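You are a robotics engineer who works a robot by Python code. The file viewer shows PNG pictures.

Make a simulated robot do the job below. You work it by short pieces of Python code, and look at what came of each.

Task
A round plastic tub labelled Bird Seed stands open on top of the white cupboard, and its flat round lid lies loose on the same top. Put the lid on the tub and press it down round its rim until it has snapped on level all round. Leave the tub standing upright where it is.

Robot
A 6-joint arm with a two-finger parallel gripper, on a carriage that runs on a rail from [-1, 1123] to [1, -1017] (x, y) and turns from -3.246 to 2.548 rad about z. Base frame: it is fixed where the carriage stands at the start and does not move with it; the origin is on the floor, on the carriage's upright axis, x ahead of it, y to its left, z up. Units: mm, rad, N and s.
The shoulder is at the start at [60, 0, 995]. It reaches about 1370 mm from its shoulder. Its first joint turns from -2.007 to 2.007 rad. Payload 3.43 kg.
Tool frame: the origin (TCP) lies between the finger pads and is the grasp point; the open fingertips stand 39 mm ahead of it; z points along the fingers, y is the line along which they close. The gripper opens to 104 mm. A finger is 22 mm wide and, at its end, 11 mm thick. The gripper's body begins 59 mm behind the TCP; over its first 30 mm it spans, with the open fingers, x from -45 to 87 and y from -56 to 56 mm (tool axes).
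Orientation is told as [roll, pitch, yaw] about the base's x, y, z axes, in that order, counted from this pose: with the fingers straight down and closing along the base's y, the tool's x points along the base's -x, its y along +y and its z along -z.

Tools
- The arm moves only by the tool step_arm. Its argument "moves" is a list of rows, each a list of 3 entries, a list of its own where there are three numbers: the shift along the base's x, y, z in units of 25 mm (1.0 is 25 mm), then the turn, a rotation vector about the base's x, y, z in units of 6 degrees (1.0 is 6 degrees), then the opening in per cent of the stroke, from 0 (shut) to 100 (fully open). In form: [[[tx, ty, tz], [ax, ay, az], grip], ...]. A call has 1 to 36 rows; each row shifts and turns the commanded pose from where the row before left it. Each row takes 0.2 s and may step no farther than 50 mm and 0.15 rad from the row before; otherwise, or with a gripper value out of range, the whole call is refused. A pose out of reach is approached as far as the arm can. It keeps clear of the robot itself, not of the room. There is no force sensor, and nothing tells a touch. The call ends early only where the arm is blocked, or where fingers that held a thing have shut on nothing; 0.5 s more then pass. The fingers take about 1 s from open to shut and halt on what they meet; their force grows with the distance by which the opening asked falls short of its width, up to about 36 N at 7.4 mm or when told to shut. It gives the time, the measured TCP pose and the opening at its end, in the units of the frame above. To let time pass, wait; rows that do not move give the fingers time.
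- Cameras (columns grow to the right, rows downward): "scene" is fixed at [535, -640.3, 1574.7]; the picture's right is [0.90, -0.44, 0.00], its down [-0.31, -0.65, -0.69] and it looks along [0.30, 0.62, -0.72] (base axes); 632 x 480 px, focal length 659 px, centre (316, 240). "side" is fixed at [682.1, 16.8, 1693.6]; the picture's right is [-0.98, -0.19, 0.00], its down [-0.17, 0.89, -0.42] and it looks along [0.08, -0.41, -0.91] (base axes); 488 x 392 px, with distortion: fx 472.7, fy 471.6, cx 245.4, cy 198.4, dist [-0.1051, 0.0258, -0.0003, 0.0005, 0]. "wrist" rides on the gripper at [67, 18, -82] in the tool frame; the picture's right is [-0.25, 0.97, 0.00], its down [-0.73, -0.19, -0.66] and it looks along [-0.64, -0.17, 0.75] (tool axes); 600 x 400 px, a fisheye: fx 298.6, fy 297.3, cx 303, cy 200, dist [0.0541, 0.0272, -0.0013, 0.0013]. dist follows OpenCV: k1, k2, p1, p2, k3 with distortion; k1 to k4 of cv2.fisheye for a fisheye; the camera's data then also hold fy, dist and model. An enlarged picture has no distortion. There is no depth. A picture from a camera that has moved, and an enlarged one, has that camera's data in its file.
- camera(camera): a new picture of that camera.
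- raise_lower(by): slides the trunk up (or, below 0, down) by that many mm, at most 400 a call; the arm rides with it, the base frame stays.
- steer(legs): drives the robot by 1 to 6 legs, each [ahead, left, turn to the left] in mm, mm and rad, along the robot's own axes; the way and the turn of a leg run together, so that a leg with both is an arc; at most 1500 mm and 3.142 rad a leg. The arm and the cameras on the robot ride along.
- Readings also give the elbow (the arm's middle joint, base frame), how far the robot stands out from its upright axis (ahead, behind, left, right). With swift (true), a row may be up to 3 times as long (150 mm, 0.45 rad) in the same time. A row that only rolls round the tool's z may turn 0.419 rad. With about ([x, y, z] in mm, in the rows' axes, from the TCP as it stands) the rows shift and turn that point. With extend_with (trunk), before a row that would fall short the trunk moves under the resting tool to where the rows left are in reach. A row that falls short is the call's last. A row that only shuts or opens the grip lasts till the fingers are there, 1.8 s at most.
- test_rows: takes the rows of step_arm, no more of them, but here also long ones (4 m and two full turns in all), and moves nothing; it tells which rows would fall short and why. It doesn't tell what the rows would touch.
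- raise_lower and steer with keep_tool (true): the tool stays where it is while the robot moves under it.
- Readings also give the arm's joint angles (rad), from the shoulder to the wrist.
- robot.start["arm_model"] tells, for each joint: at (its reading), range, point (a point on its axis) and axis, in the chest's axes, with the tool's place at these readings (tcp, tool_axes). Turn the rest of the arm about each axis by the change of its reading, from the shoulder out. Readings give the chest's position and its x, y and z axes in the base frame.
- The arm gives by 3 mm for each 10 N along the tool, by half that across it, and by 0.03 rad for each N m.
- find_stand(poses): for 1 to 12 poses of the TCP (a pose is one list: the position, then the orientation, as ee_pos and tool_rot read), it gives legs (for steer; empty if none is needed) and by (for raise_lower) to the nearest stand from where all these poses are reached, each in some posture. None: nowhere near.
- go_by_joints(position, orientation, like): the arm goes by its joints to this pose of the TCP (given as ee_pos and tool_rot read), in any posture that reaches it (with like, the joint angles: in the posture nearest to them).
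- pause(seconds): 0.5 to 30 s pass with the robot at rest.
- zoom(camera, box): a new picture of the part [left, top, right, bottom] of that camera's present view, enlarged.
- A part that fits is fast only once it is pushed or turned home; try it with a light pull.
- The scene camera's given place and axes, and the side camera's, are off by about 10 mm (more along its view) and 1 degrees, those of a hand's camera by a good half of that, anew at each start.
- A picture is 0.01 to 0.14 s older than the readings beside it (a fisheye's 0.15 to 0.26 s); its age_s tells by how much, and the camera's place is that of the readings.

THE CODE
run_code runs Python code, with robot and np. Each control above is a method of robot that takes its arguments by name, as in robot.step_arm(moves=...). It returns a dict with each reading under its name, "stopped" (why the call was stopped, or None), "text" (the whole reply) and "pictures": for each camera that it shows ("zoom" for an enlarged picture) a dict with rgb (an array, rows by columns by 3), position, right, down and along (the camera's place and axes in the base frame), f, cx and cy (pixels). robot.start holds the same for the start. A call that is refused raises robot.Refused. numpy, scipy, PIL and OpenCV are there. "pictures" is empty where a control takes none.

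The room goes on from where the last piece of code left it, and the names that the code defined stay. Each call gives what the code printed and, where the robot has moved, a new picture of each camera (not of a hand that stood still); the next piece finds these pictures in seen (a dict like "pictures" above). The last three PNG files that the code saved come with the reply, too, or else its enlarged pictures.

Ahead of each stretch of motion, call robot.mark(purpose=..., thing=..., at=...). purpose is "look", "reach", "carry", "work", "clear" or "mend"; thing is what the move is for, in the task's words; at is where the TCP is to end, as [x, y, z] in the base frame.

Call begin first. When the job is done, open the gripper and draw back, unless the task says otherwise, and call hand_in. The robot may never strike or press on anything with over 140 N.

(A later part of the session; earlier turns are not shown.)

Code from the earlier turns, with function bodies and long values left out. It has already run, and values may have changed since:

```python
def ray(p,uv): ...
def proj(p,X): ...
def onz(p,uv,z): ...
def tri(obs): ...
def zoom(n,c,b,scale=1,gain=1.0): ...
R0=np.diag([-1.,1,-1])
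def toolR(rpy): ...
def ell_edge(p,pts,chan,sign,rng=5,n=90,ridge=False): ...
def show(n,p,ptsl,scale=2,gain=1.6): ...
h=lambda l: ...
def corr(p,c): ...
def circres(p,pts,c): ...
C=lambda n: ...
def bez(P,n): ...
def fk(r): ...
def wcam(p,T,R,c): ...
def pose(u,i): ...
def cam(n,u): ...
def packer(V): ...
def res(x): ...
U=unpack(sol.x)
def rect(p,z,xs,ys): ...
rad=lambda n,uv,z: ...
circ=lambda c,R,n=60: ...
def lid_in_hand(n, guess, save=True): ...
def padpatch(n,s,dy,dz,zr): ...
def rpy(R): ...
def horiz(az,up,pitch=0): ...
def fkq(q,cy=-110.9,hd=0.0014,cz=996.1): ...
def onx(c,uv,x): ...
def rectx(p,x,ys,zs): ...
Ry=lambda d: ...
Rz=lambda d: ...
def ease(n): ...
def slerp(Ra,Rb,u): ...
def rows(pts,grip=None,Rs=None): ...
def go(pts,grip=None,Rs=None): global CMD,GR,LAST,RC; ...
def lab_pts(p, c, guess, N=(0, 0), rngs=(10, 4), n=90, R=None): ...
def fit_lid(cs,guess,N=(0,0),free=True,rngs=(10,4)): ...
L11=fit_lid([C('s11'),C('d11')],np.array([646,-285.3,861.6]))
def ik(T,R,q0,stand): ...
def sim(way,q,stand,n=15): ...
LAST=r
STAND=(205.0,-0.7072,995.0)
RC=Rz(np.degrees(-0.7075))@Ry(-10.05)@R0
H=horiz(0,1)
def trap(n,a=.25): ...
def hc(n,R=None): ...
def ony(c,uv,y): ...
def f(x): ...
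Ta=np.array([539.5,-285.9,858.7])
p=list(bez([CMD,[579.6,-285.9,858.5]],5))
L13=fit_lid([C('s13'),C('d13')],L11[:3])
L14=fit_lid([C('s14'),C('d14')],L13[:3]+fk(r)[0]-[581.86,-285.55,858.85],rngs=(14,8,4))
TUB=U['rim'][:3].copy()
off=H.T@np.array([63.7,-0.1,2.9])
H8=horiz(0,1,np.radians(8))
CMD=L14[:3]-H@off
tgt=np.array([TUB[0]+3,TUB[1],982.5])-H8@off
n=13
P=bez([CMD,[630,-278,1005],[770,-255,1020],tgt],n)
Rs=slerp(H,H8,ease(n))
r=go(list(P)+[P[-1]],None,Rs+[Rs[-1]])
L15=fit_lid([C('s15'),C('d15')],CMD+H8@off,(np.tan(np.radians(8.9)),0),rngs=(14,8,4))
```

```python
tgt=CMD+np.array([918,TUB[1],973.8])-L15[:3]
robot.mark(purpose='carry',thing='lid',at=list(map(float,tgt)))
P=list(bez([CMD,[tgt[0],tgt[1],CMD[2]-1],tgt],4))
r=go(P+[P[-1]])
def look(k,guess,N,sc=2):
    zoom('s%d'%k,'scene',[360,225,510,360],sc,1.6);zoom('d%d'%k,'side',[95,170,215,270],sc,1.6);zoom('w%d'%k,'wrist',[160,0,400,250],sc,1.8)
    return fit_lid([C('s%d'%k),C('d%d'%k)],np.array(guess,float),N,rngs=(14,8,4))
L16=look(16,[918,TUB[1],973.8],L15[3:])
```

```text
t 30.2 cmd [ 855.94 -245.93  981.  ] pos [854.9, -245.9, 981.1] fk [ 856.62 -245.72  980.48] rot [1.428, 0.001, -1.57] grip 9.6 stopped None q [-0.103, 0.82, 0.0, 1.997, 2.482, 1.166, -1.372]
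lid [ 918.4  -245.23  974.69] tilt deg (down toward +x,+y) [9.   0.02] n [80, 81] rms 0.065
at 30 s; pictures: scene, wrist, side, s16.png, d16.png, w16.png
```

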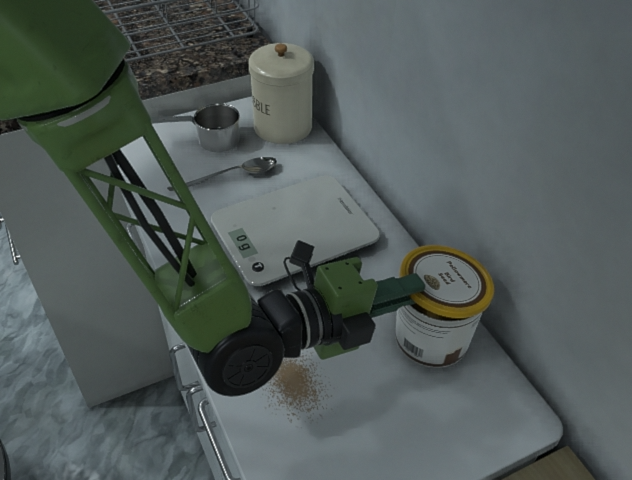

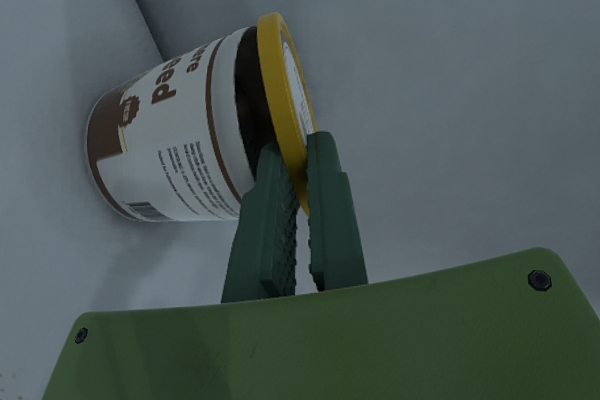

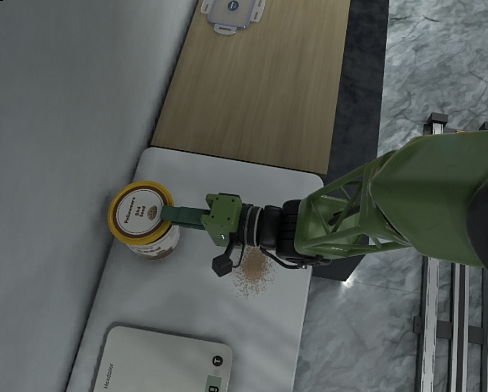

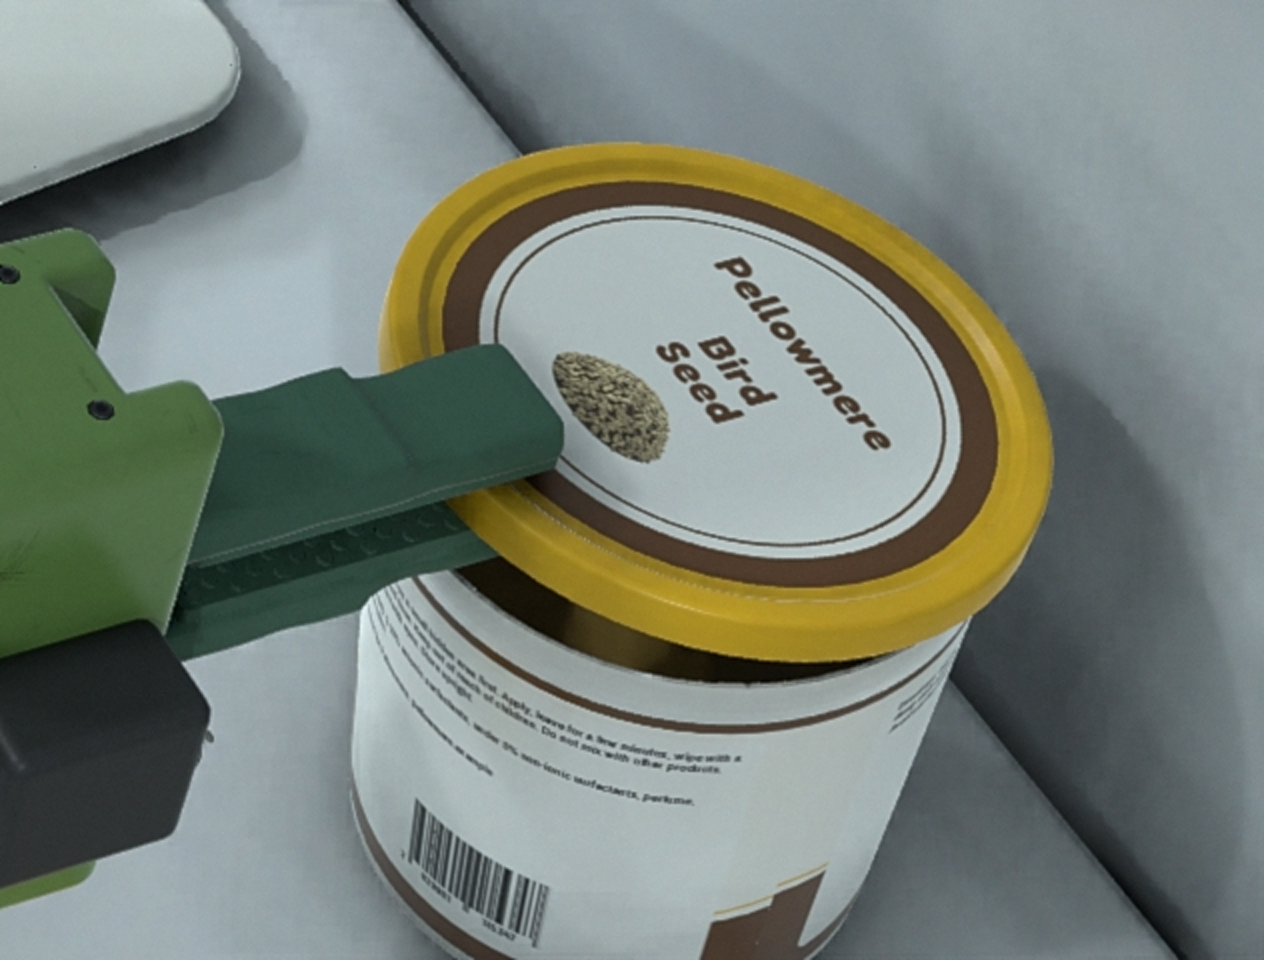

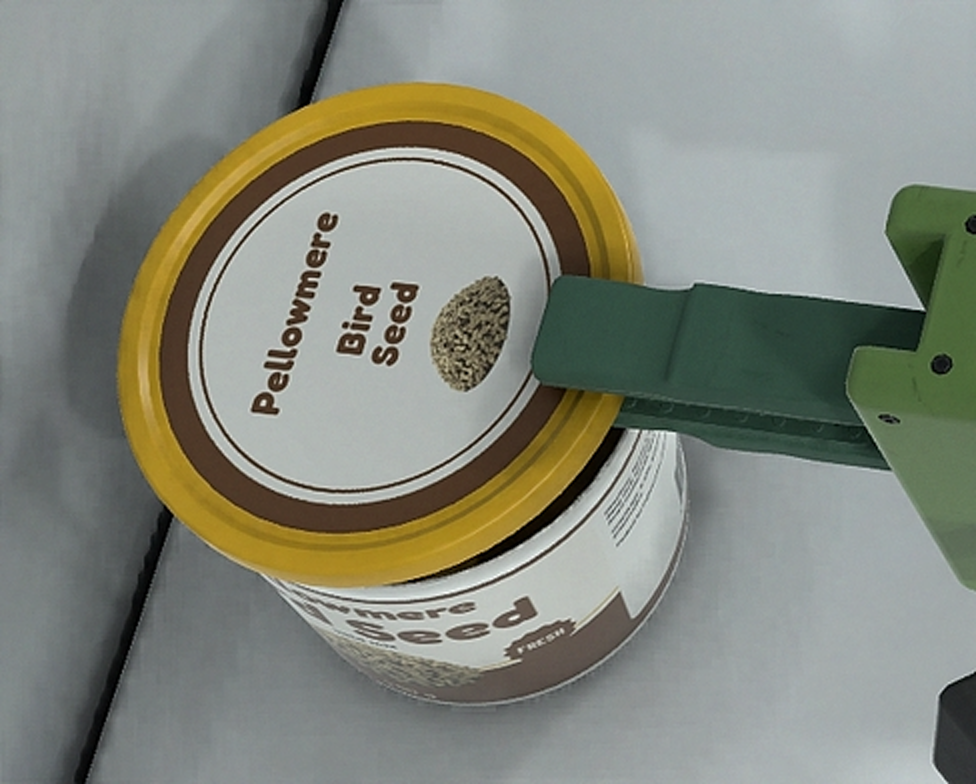

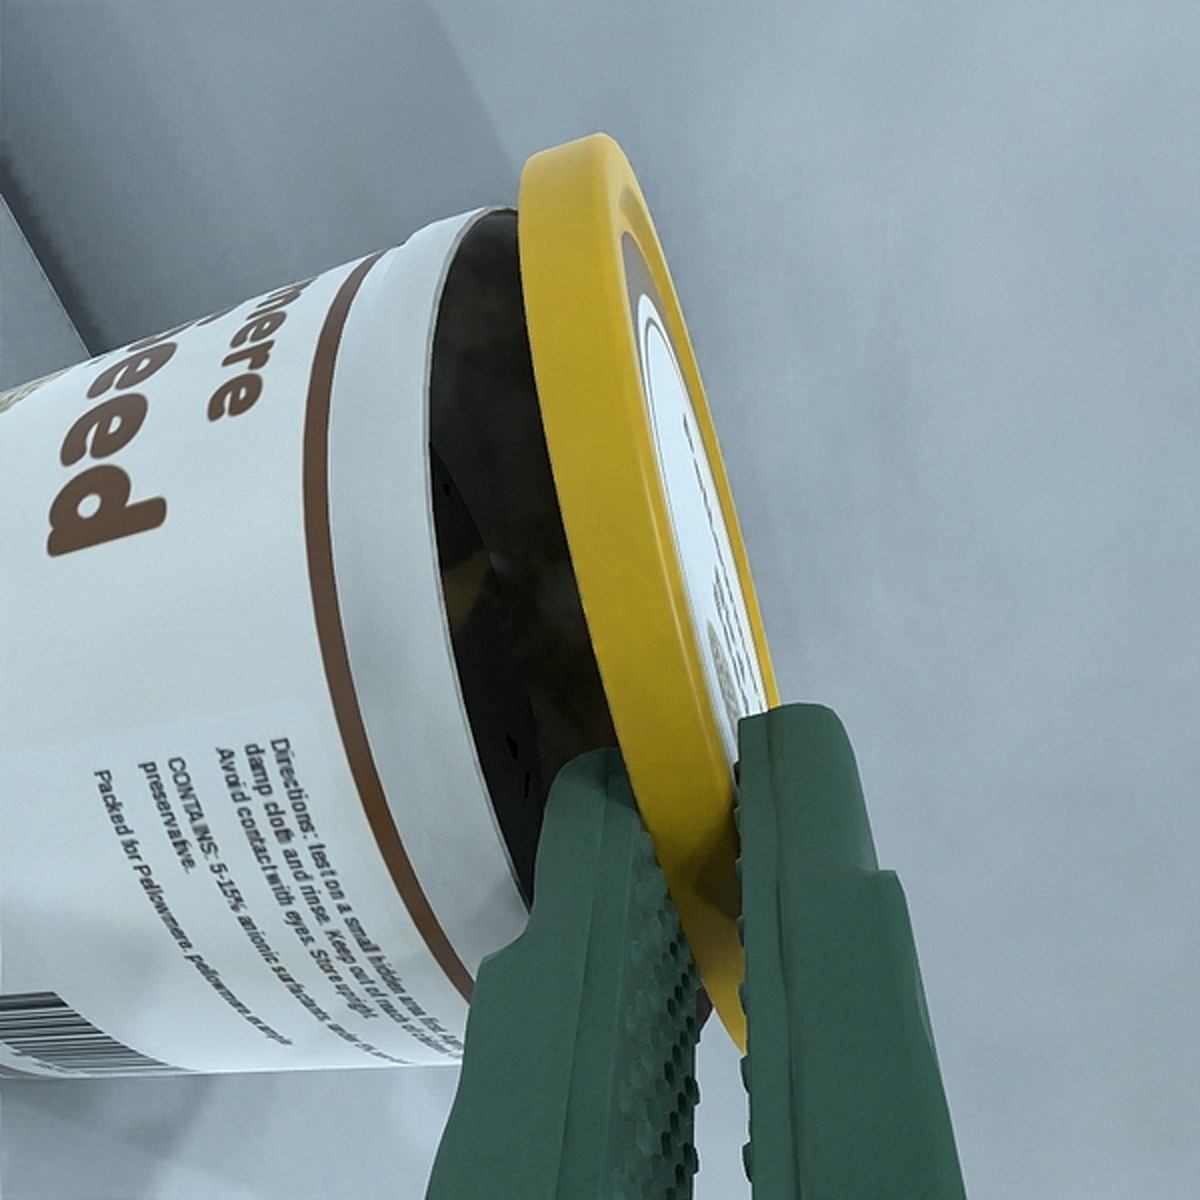

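```python
robot.mark(purpose='clear',thing='lid',at=list(map(float,CMD-28*H8[:,2])))
p=CMD-1.0*H8[:,2]
r=go([p,p,p],13.5)
L17=look(17,L16[:3]-[0,0,3],L16[3:],1)
```

```text
t 30.9 cmd [ 854.94 -245.93  981.14] pos [853.9, -247.1, 980.8] fk [ 855.38 -246.52  981.45] rot [1.428, 0.001, -1.57] grip 13.6 stopped None q [-0.101, 0.819, 0.0, 1.998, 2.48, 1.168, -1.372]
lid [ 918.64 -245.84  970.95] tilt deg (down toward +x,+y) [10.03 -0.07] n [79, 82] rms 0.068
at 31 s; pictures: scene, wrist, side, s17.png, d17.png, w17.png
```

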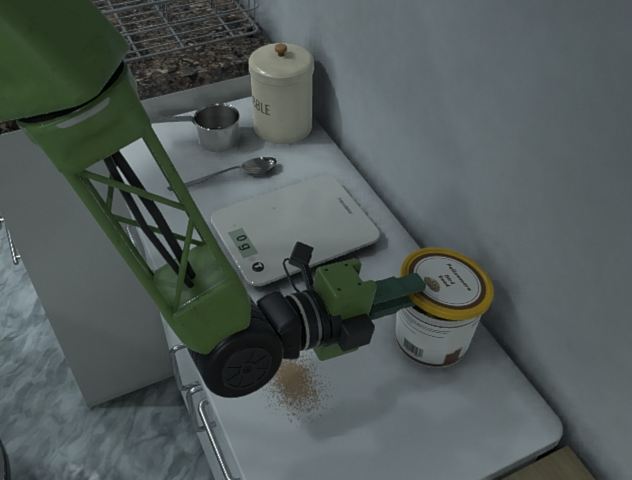

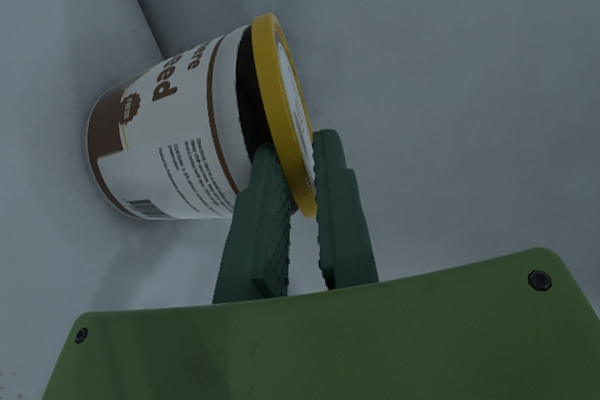

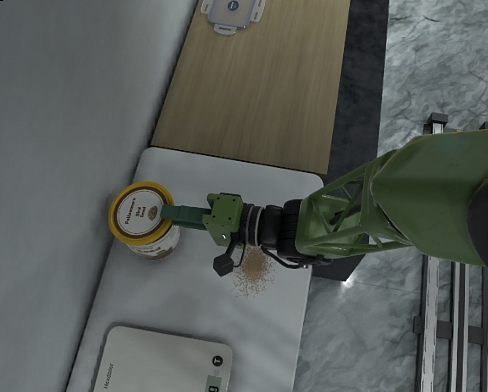

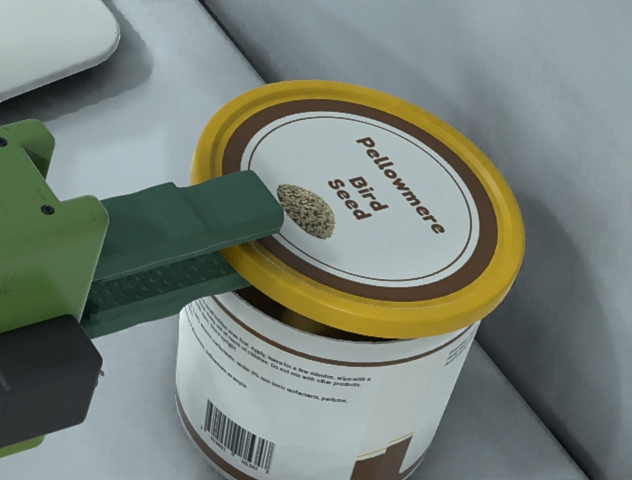

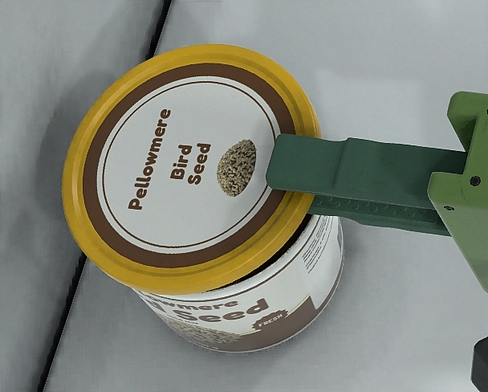

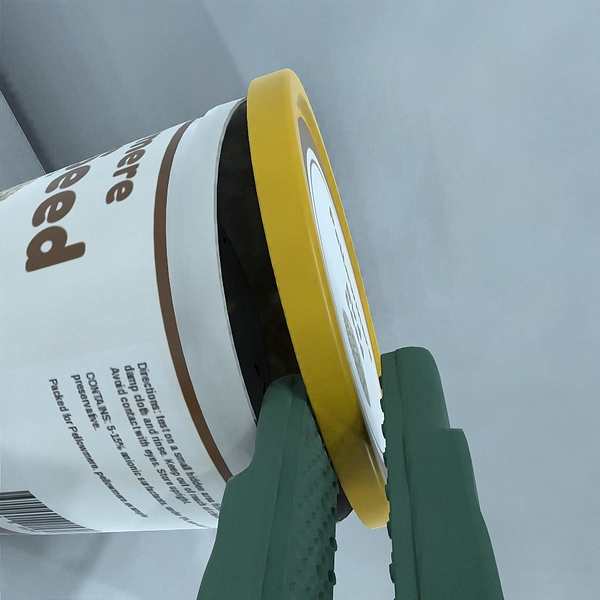

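```python
r=go(bez([CMD,CMD-27*H8[:,2]+[0,0.5,-1]],9))
L18=look(18,[916,-245.3,964],(0.02,0),2)
```

```text
t 32.9 cmd [ 828.21 -245.43  983.9 ] pos [826.7, -244.7, 985.7] fk [ 827.18 -245.46  983.56] rot [1.429, 0.0, -1.57] grip 13.6 stopped None q [-0.08, 0.801, 0.0, 2.053, 2.468, 1.197, -1.389]
lid [ 916.78 -245.69  965.85] tilt deg (down toward +x,+y) [ 2.86 -1.51] n [90, 90] rms 0.061
at 33 s; pictures: scene, wrist, side, s18.png, d18.png, w18.png
```

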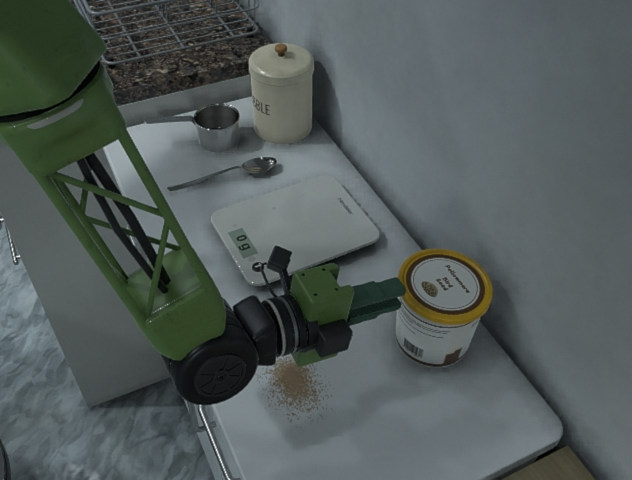

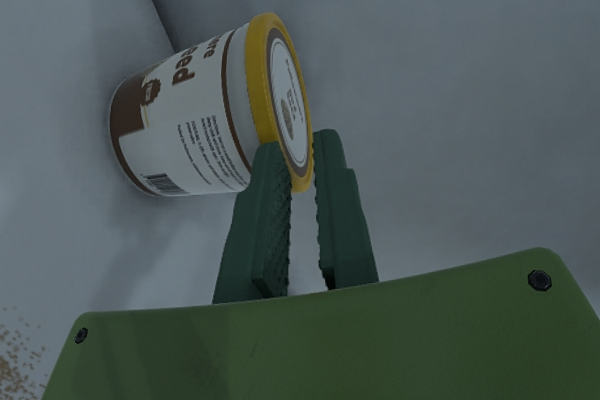

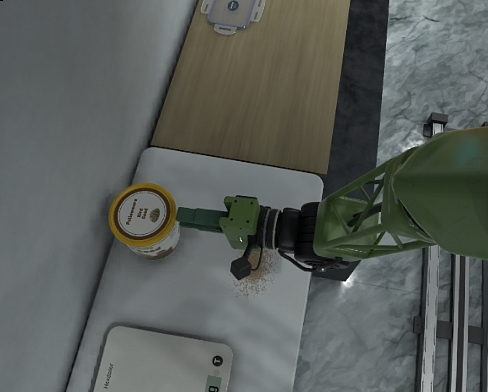

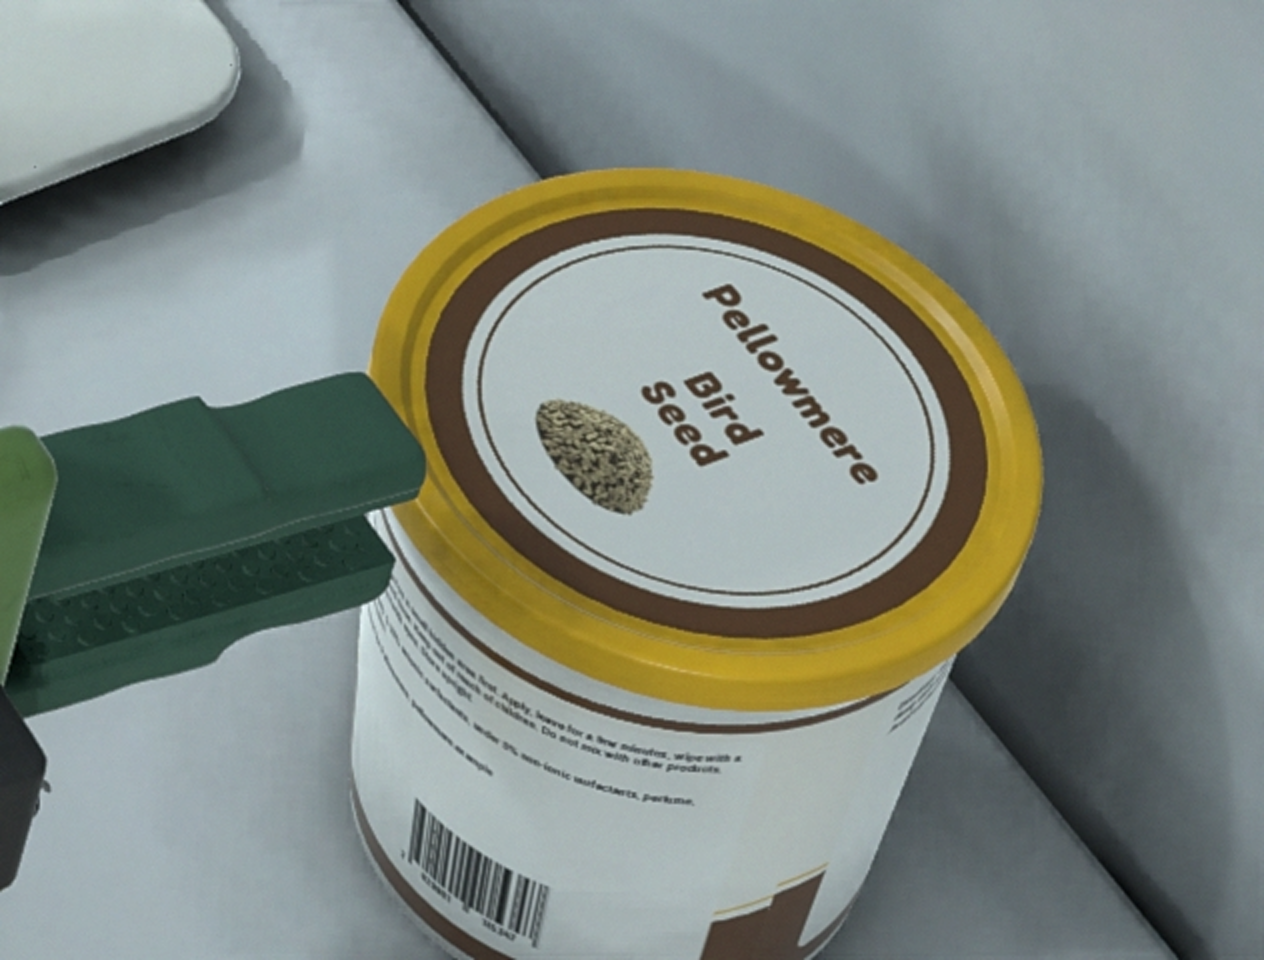

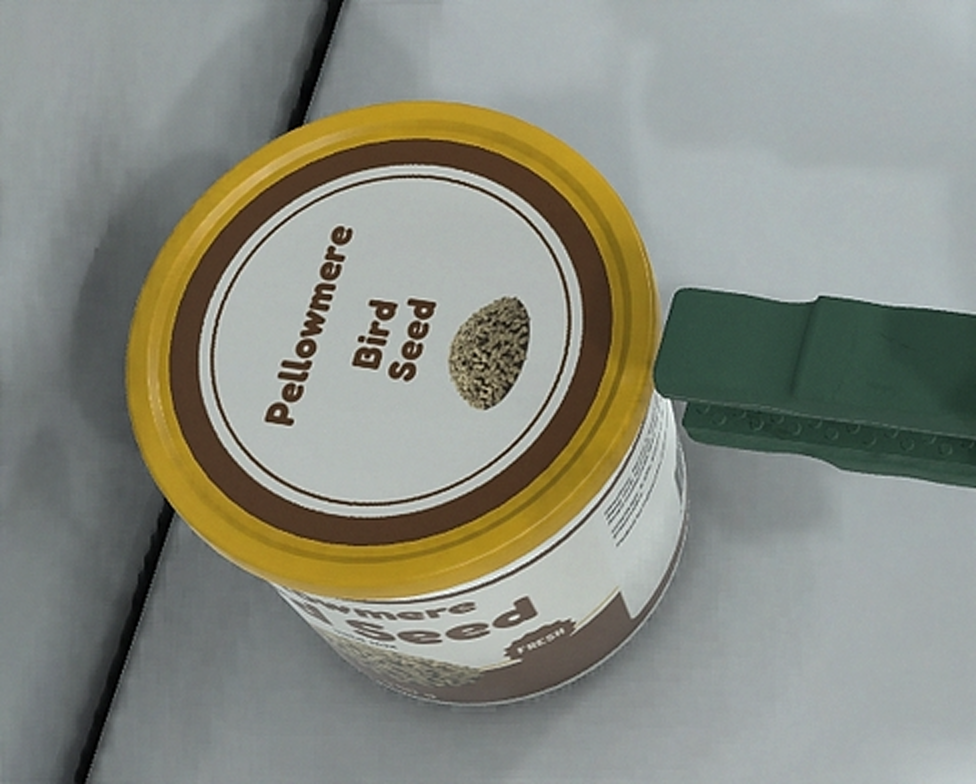

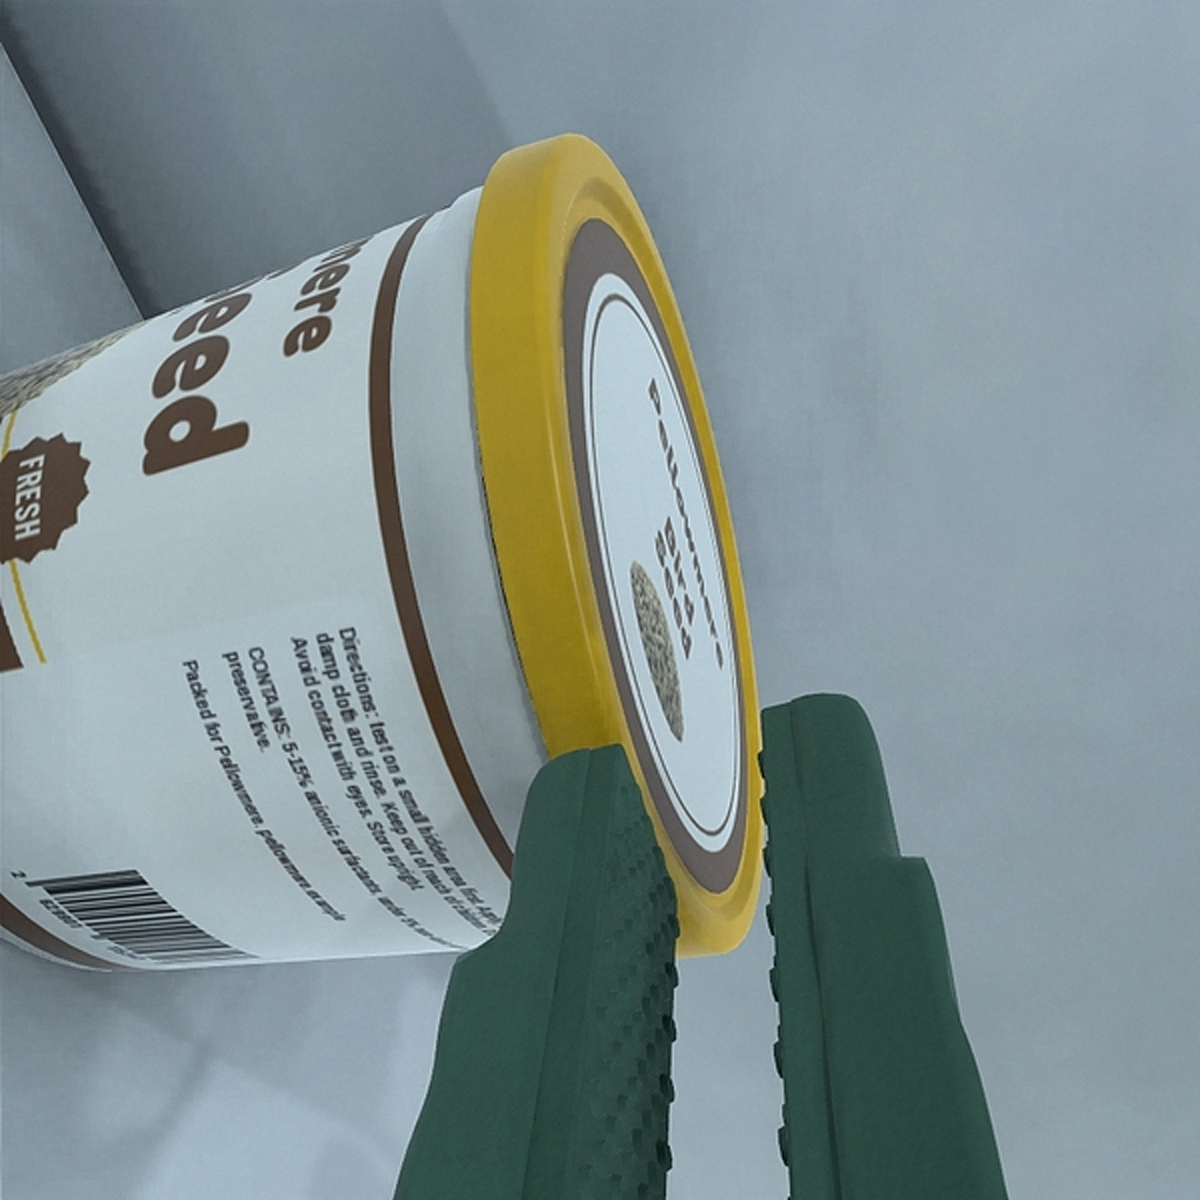

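```python
CMD=(fk(LAST)[0]+np.array(LAST['ee_pos'])+CMD)/3
RP=Ry(-20)@R0;TIP=np.array([10.6,0,20.])
def rimpt(a,z,r_=51): return np.array([TUB[0]+r_*np.cos(np.radians(a)),TUB[1]+r_*np.sin(np.radians(a)),z])
tcp=lambda X:X-RP@TIP
n=17;u=trap(n);Rs=slerp(RC,RP,u)
a0=CMD+20*RC[:,2];a1=tcp(rimpt(152,976,49))+20*RP[:,2]
P=[X-20*R[:,2] for X,R in zip(bez([a0,[838,-245,1008],[a1[0],a1[1],1008],a1],n),Rs)]
P+=[tcp(rimpt(152,z,r_)) for z,r_ in((973,49),(970.5,49.5),(969,50.5),(967.5,51.5),(966.5,51.5),(966.5,51.5))];Rs+=[RP]*6
q=np.array(LAST['joint angles']);Q=[]
for T,R in zip(P,Rs): q,_=ik(T,R,q,STAND);Q.append(q)
print(np.array(Q)[::4],np.abs(np.diff(Q,axis=0)).max())
robot.mark(purpose='reach',thing='lid',at=list(map(float,P[-1])))
r=go(P,[13.5]*5+[0]*(len(P)-5),Rs)
def look(k,guess,N=(0,0),sc=1):
    zoom('s%d'%k,'scene',[360,225,520,375],sc,1.6);zoom('d%d'%k,'side',[95,170,215,270],sc,1.6);zoom('w%d'%k,'wrist',[120,0,480,320],sc,1.8)
    return fit_lid([C('s%d'%k),C('d%d'%k)],np.array(guess,float),N,rngs=(14,8,4))
L19=look(19,[915.5,-245.3,964],(0.01,0),2)
```

```text
[[-0.08  0.8   0.    2.05  2.46  1.19 -1.4 ]
 [-0.06  0.74  0.    1.97  2.14  0.95 -1.46]
 [-0.1   0.7   0.    1.81  1.55  0.64 -1.32]
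 [-0.19  0.7   0.    1.67  0.73  0.51 -0.93]
 [-0.23  0.71  0.    1.62  0.32  0.51 -0.73]
 [-0.23  0.72  0.    1.64  0.33  0.5  -0.75]] 0.22004905155970578
t 37.6 cmd [ 872.94 -220.91  988.92] pos [872.3, -220.6, 992.1] fk [ 872.9  -222.25  993.24] rot [0.001, -0.351, -0.004] grip 0.0 stopped None q [-0.23, 0.717, 0.0, 1.635, 0.339, 0.497, -0.747]
lid [ 915.15 -245.14  968.52] tilt deg (down toward +x,+y) [-0.59  0.27] n [66, 47] rms 0.06
at 38 s; pictures: scene, wrist, side, s19.png, d19.png, w19.png
```

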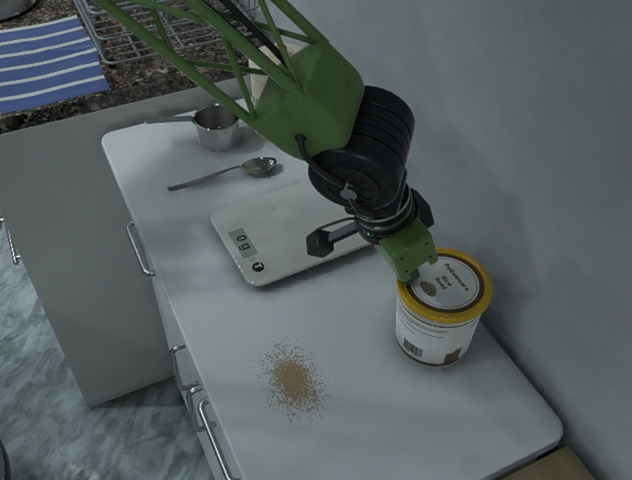

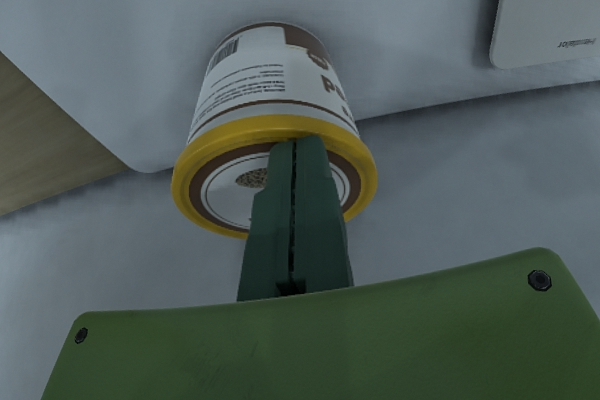

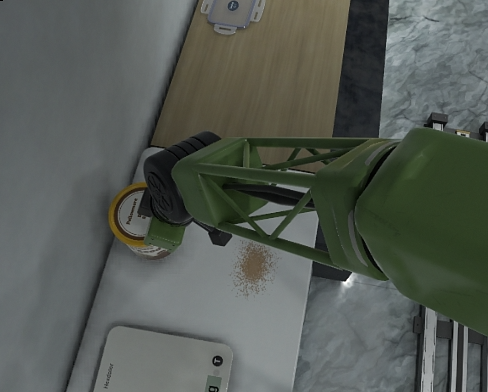

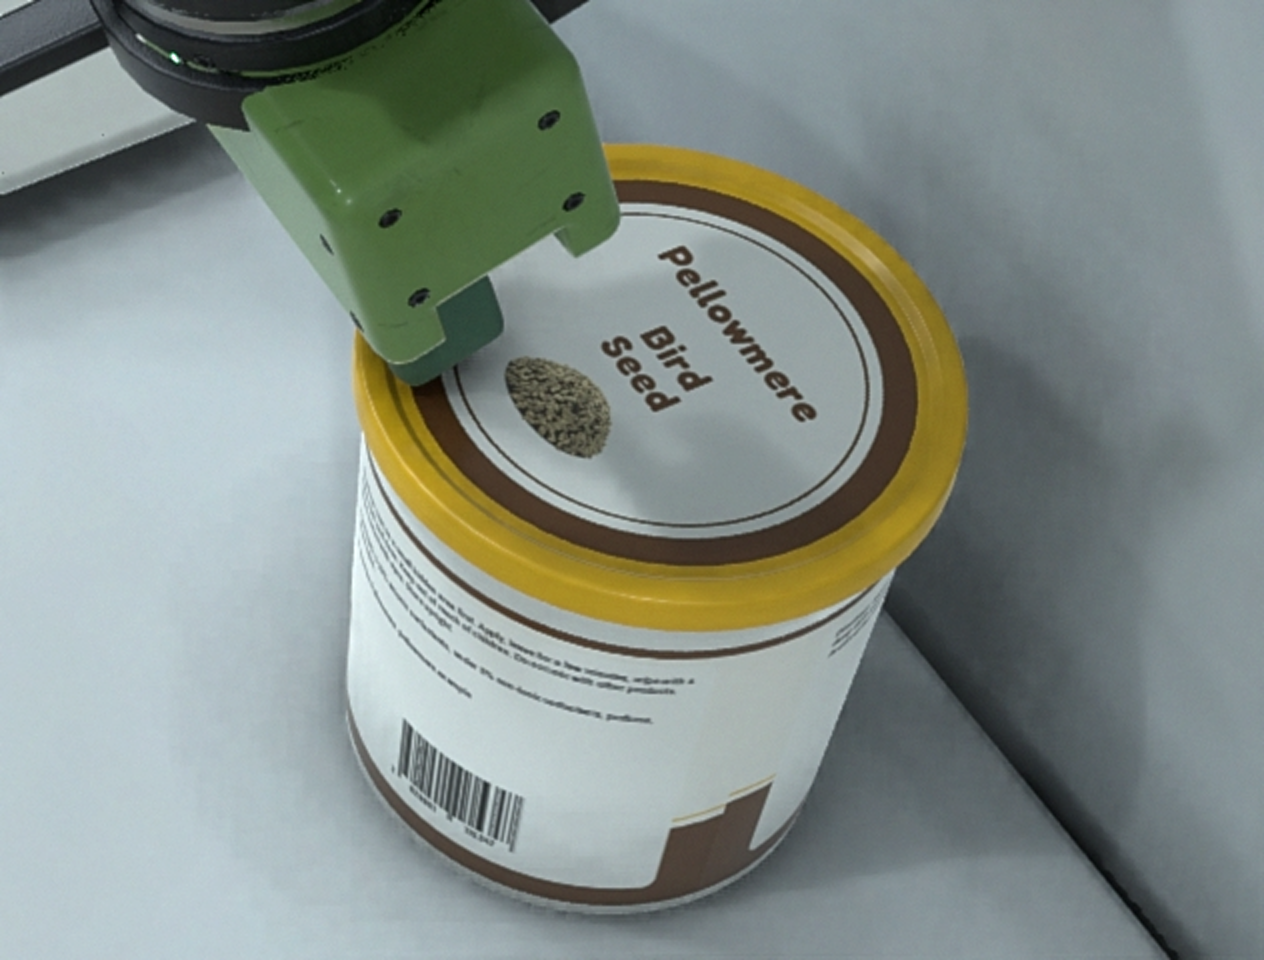

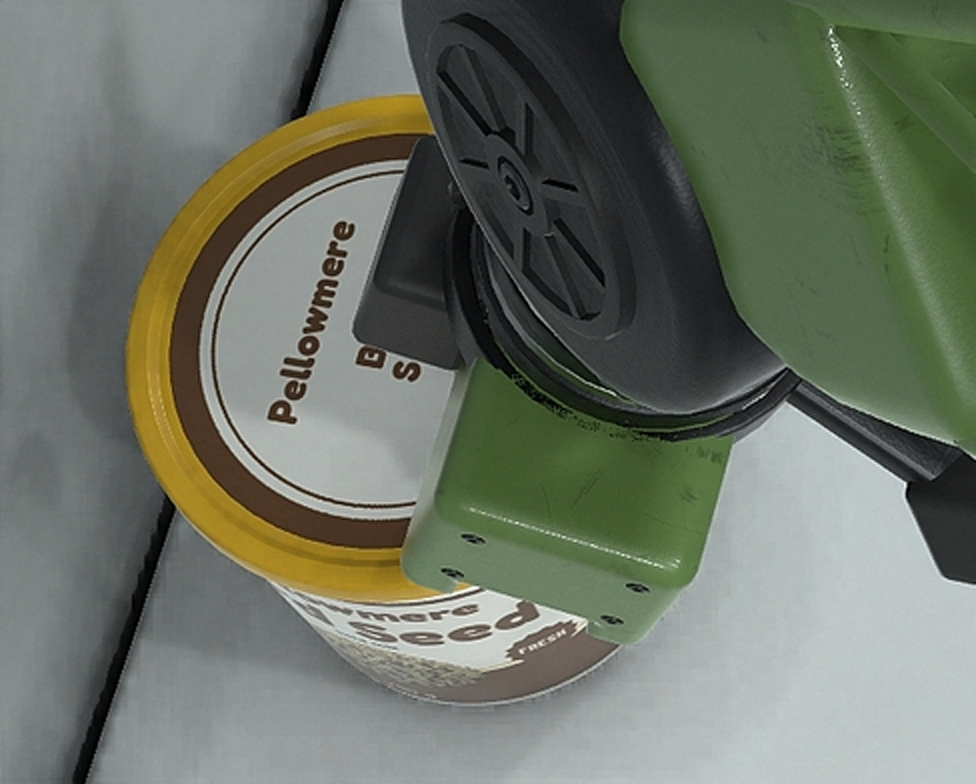

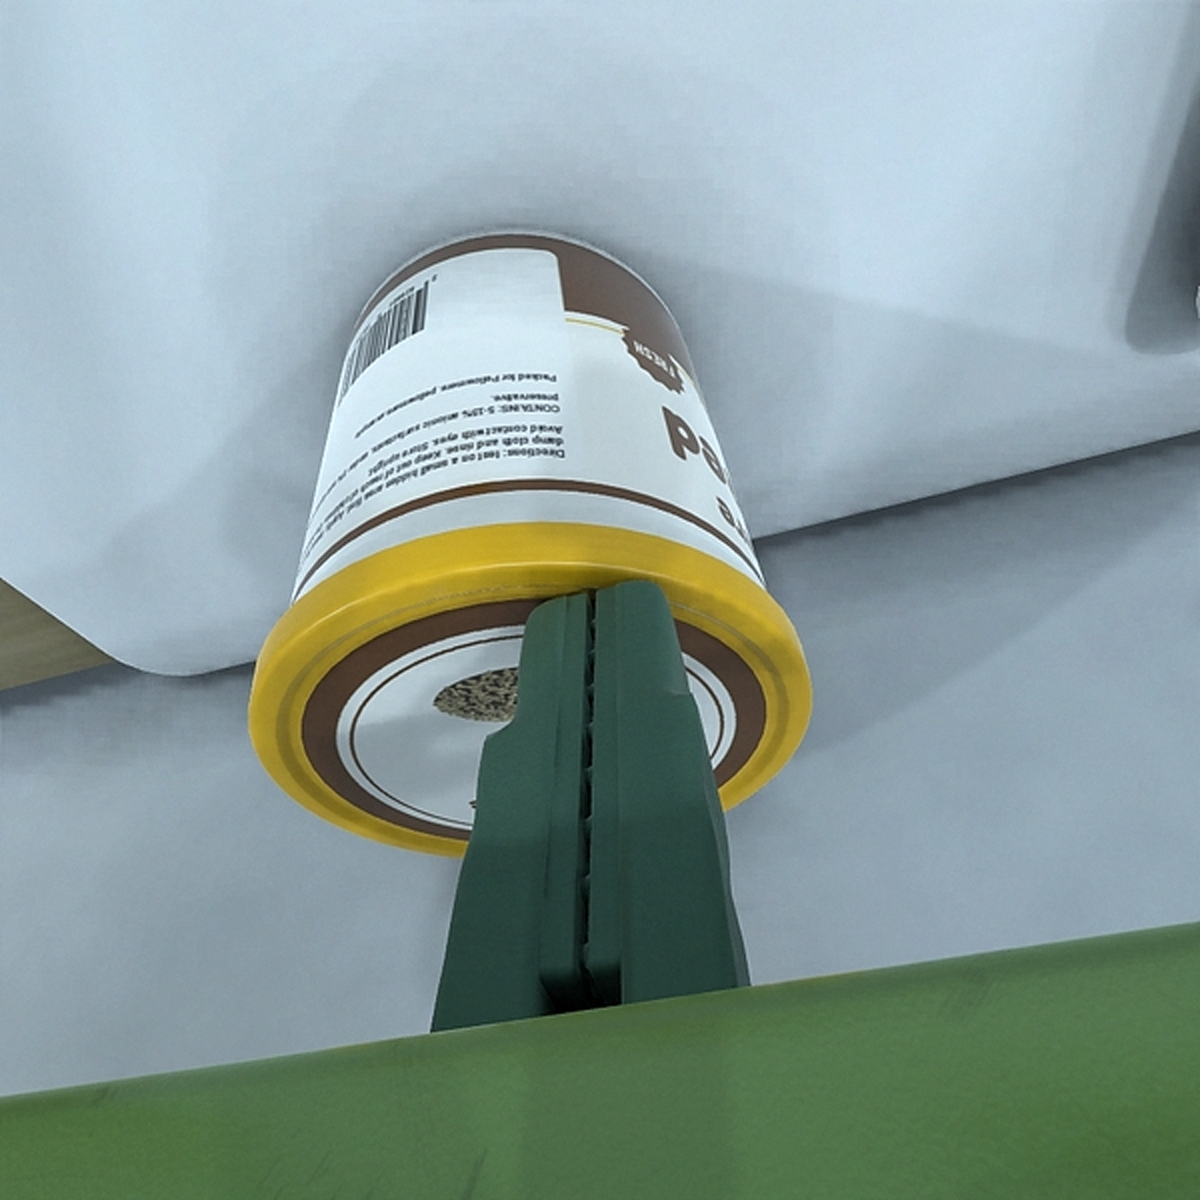

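```python
tg=CMD+[1.2,0,-8.5]
robot.mark(purpose='work',thing='lid',at=list(map(float,tg)))
P=list(bez([CMD,tg],4));r=go(P+[P[-1]])
L20=look(20,[915.2,-245.1,966],(-0.02,0.01),2)
```

```text
t 38.7 cmd [ 874.14 -220.91  980.42] pos [872.6, -221.7, 985.8] fk [ 872.18 -221.51  986.99] rot [0.001, -0.35, -0.002] grip 0.0 stopped None q [-0.232, 0.724, 0.0, 1.635, 0.339, 0.492, -0.749]
lid [ 915.52 -244.8   966.58] tilt deg (down toward +x,+y) [-4.22  2.81] n [66, 47] rms 0.067
at 39 s; pictures: scene, wrist, side, s20.png, d20.png, w20.png
```

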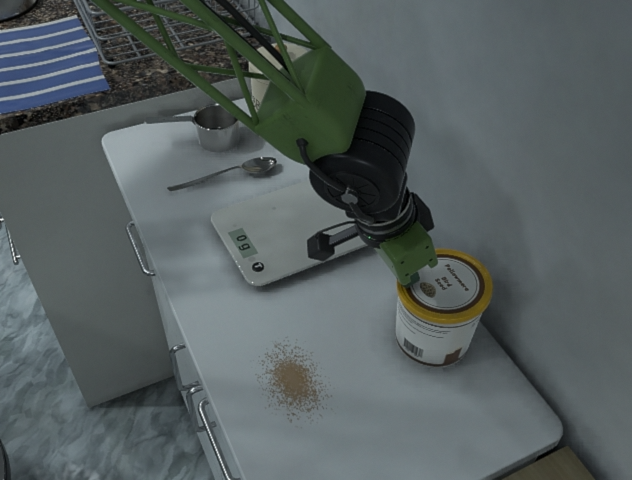

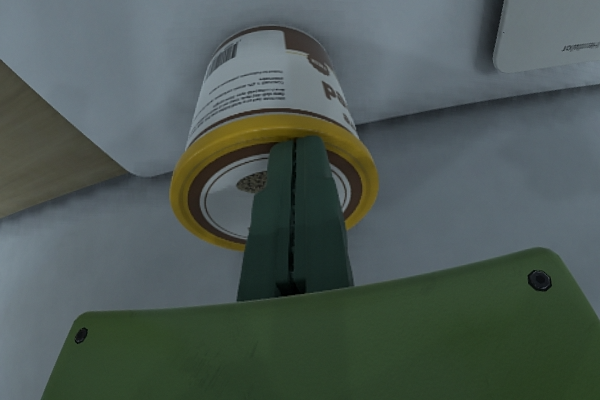

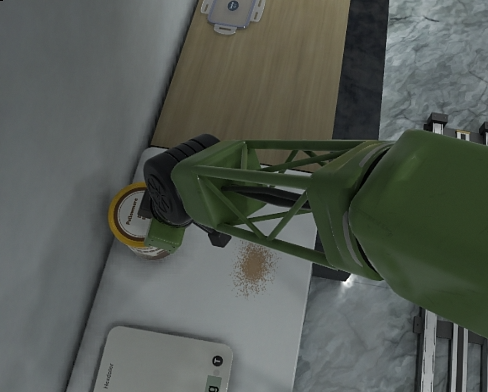

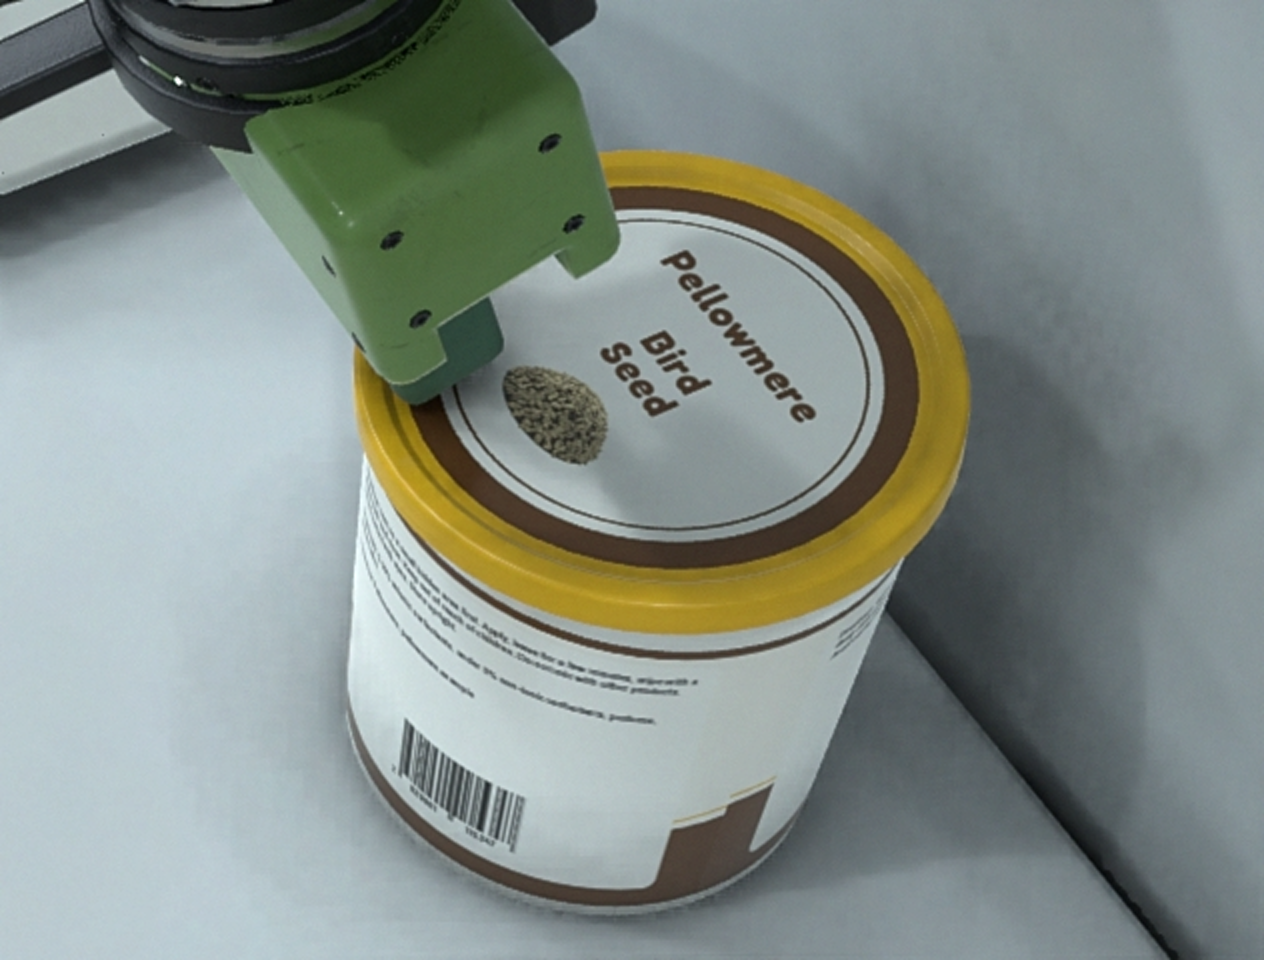

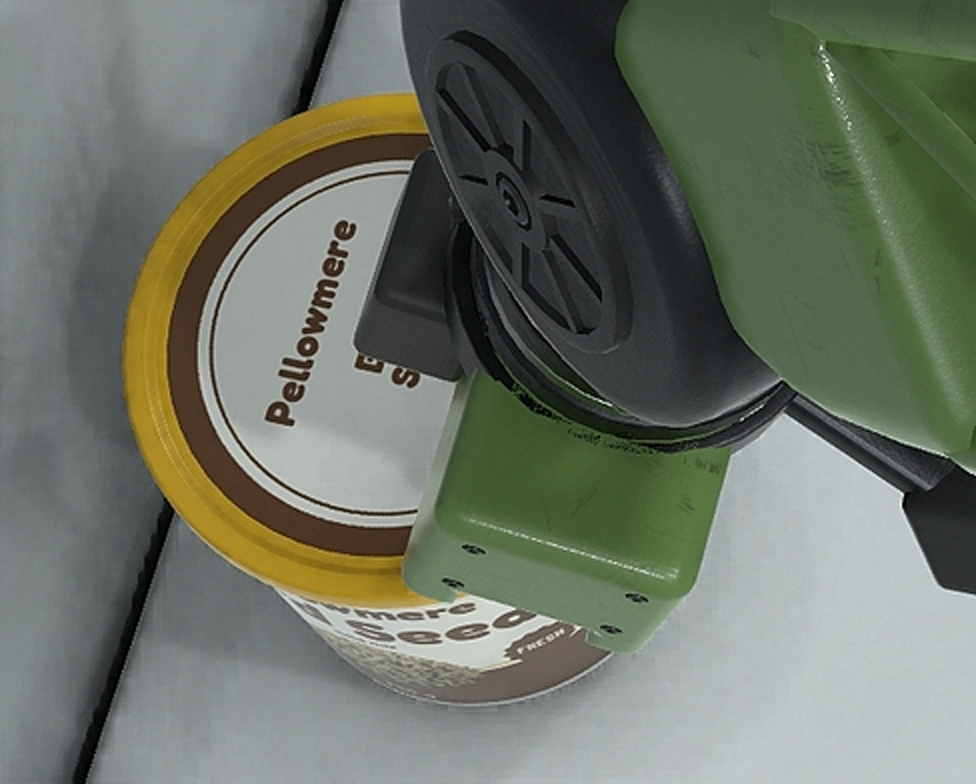

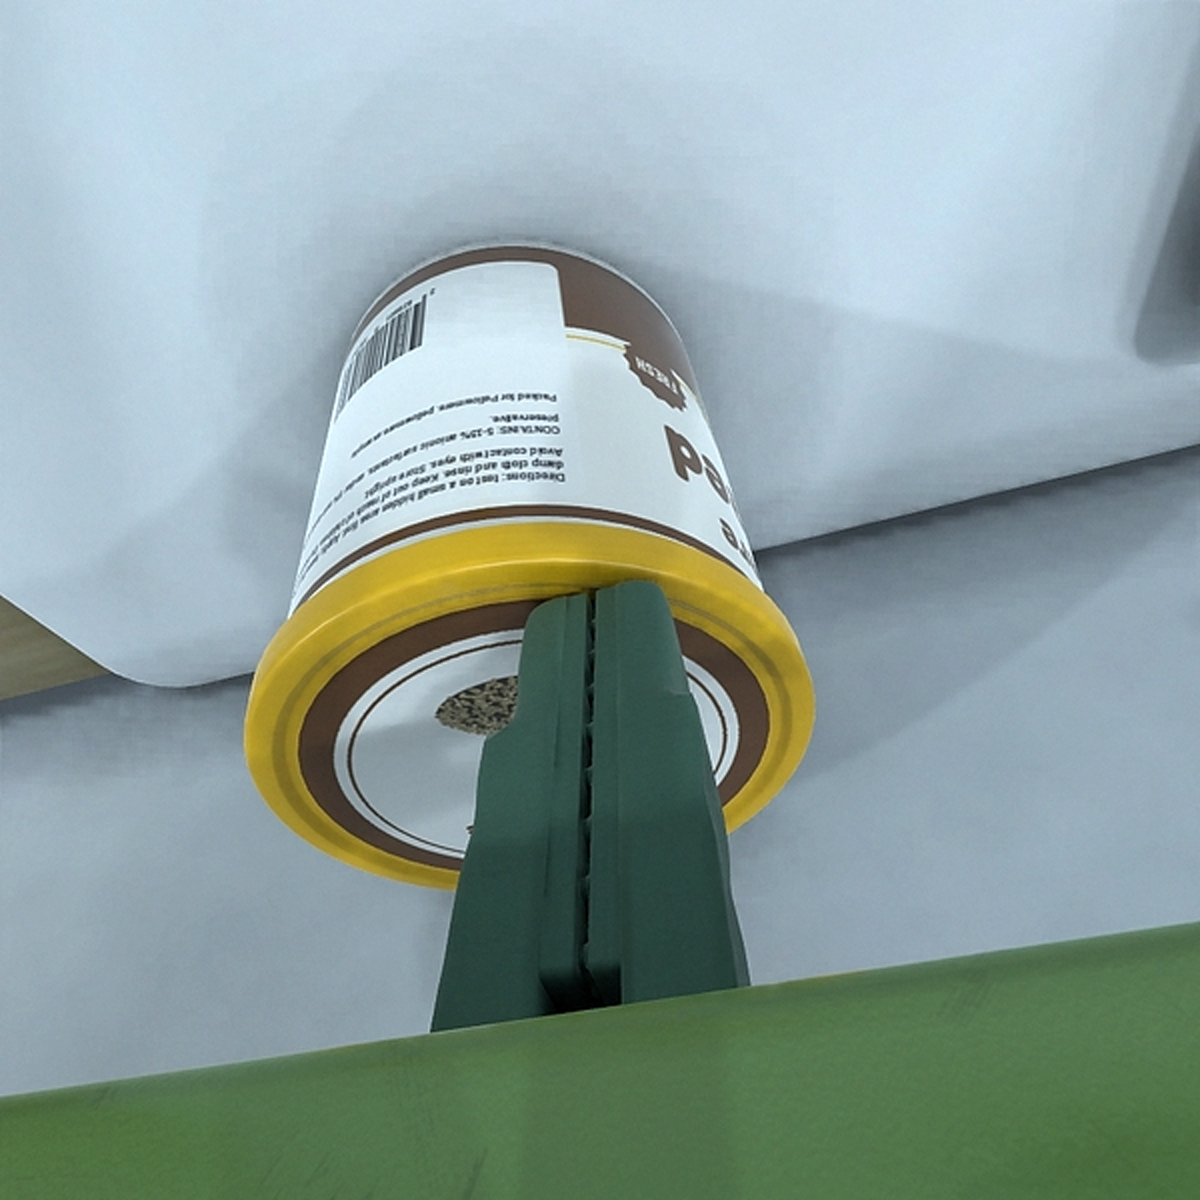

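```python
def top(L,X): return L[2]-(X[:2]-L[:2])@L[3:]+2.5
def press(a,L,zb=954,r_=50):
    A=CMD+RP@TIP;B=rimpt(a,0,r_);ta,tb=top(L,A),top(L,B)
    A0=A-[0.16*(ta-A[2]),0,0];Hh=max(ta+8,tb+6)
    pts=[np.r_[(0.3*A+0.7*A0)[:2],A[2]+.4*(ta+5-A[2])],np.r_[A0[:2],ta+5]]
    for s,z in((.15,Hh),(.5,Hh+1.5),(.85,Hh),(1,tb+3),(1,tb-1)): pts.append(np.r_[(A0+(B-A0)*s)[:2],z])
    for s in(.35,.72,1,1):
        z=tb-1+(zb-tb+1)*s;pts.append(np.array([B[0]+0.16*(tb-z),B[1],z]))
    P=[tcp(X) for X in pts]
    robot.mark(purpose='work',thing='lid',at=list(map(float,P[-1])))
    return go(P)
def ring(L): print('label-plane height at rim',{a:round(float(top(L,rimpt(a,0,54))-2.5),1) for a in(150,90,30,-30,-90,-150)})
r=press(90,L20)
L21=look(21,[915.3,-245,965.5],(-0.03,0.05),2);ring(L21)
```

```text
t 41.0 cmd [ 920.43 -195.09  976.42] pos [919.2, -195.9, 985.0] fk [ 917.15 -196.    985.73] rot [0.001, -0.355, -0.004] grip 0.0 stopped None q [-0.281, 0.759, 0.0, 1.557, 0.291, 0.52, -0.653]
lid [ 916.11 -244.74  963.56] tilt deg (down toward +x,+y) [0.07 2.07] n [84, 2] rms 0.058
label-plane height at rim {150: 962.7, 90: 961.6, 30: 962.5, -30: 964.5, -90: 965.5, -150: 964.6}
at 41 s; pictures: scene, wrist, side, s21.png, d21.png, w21.png
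```

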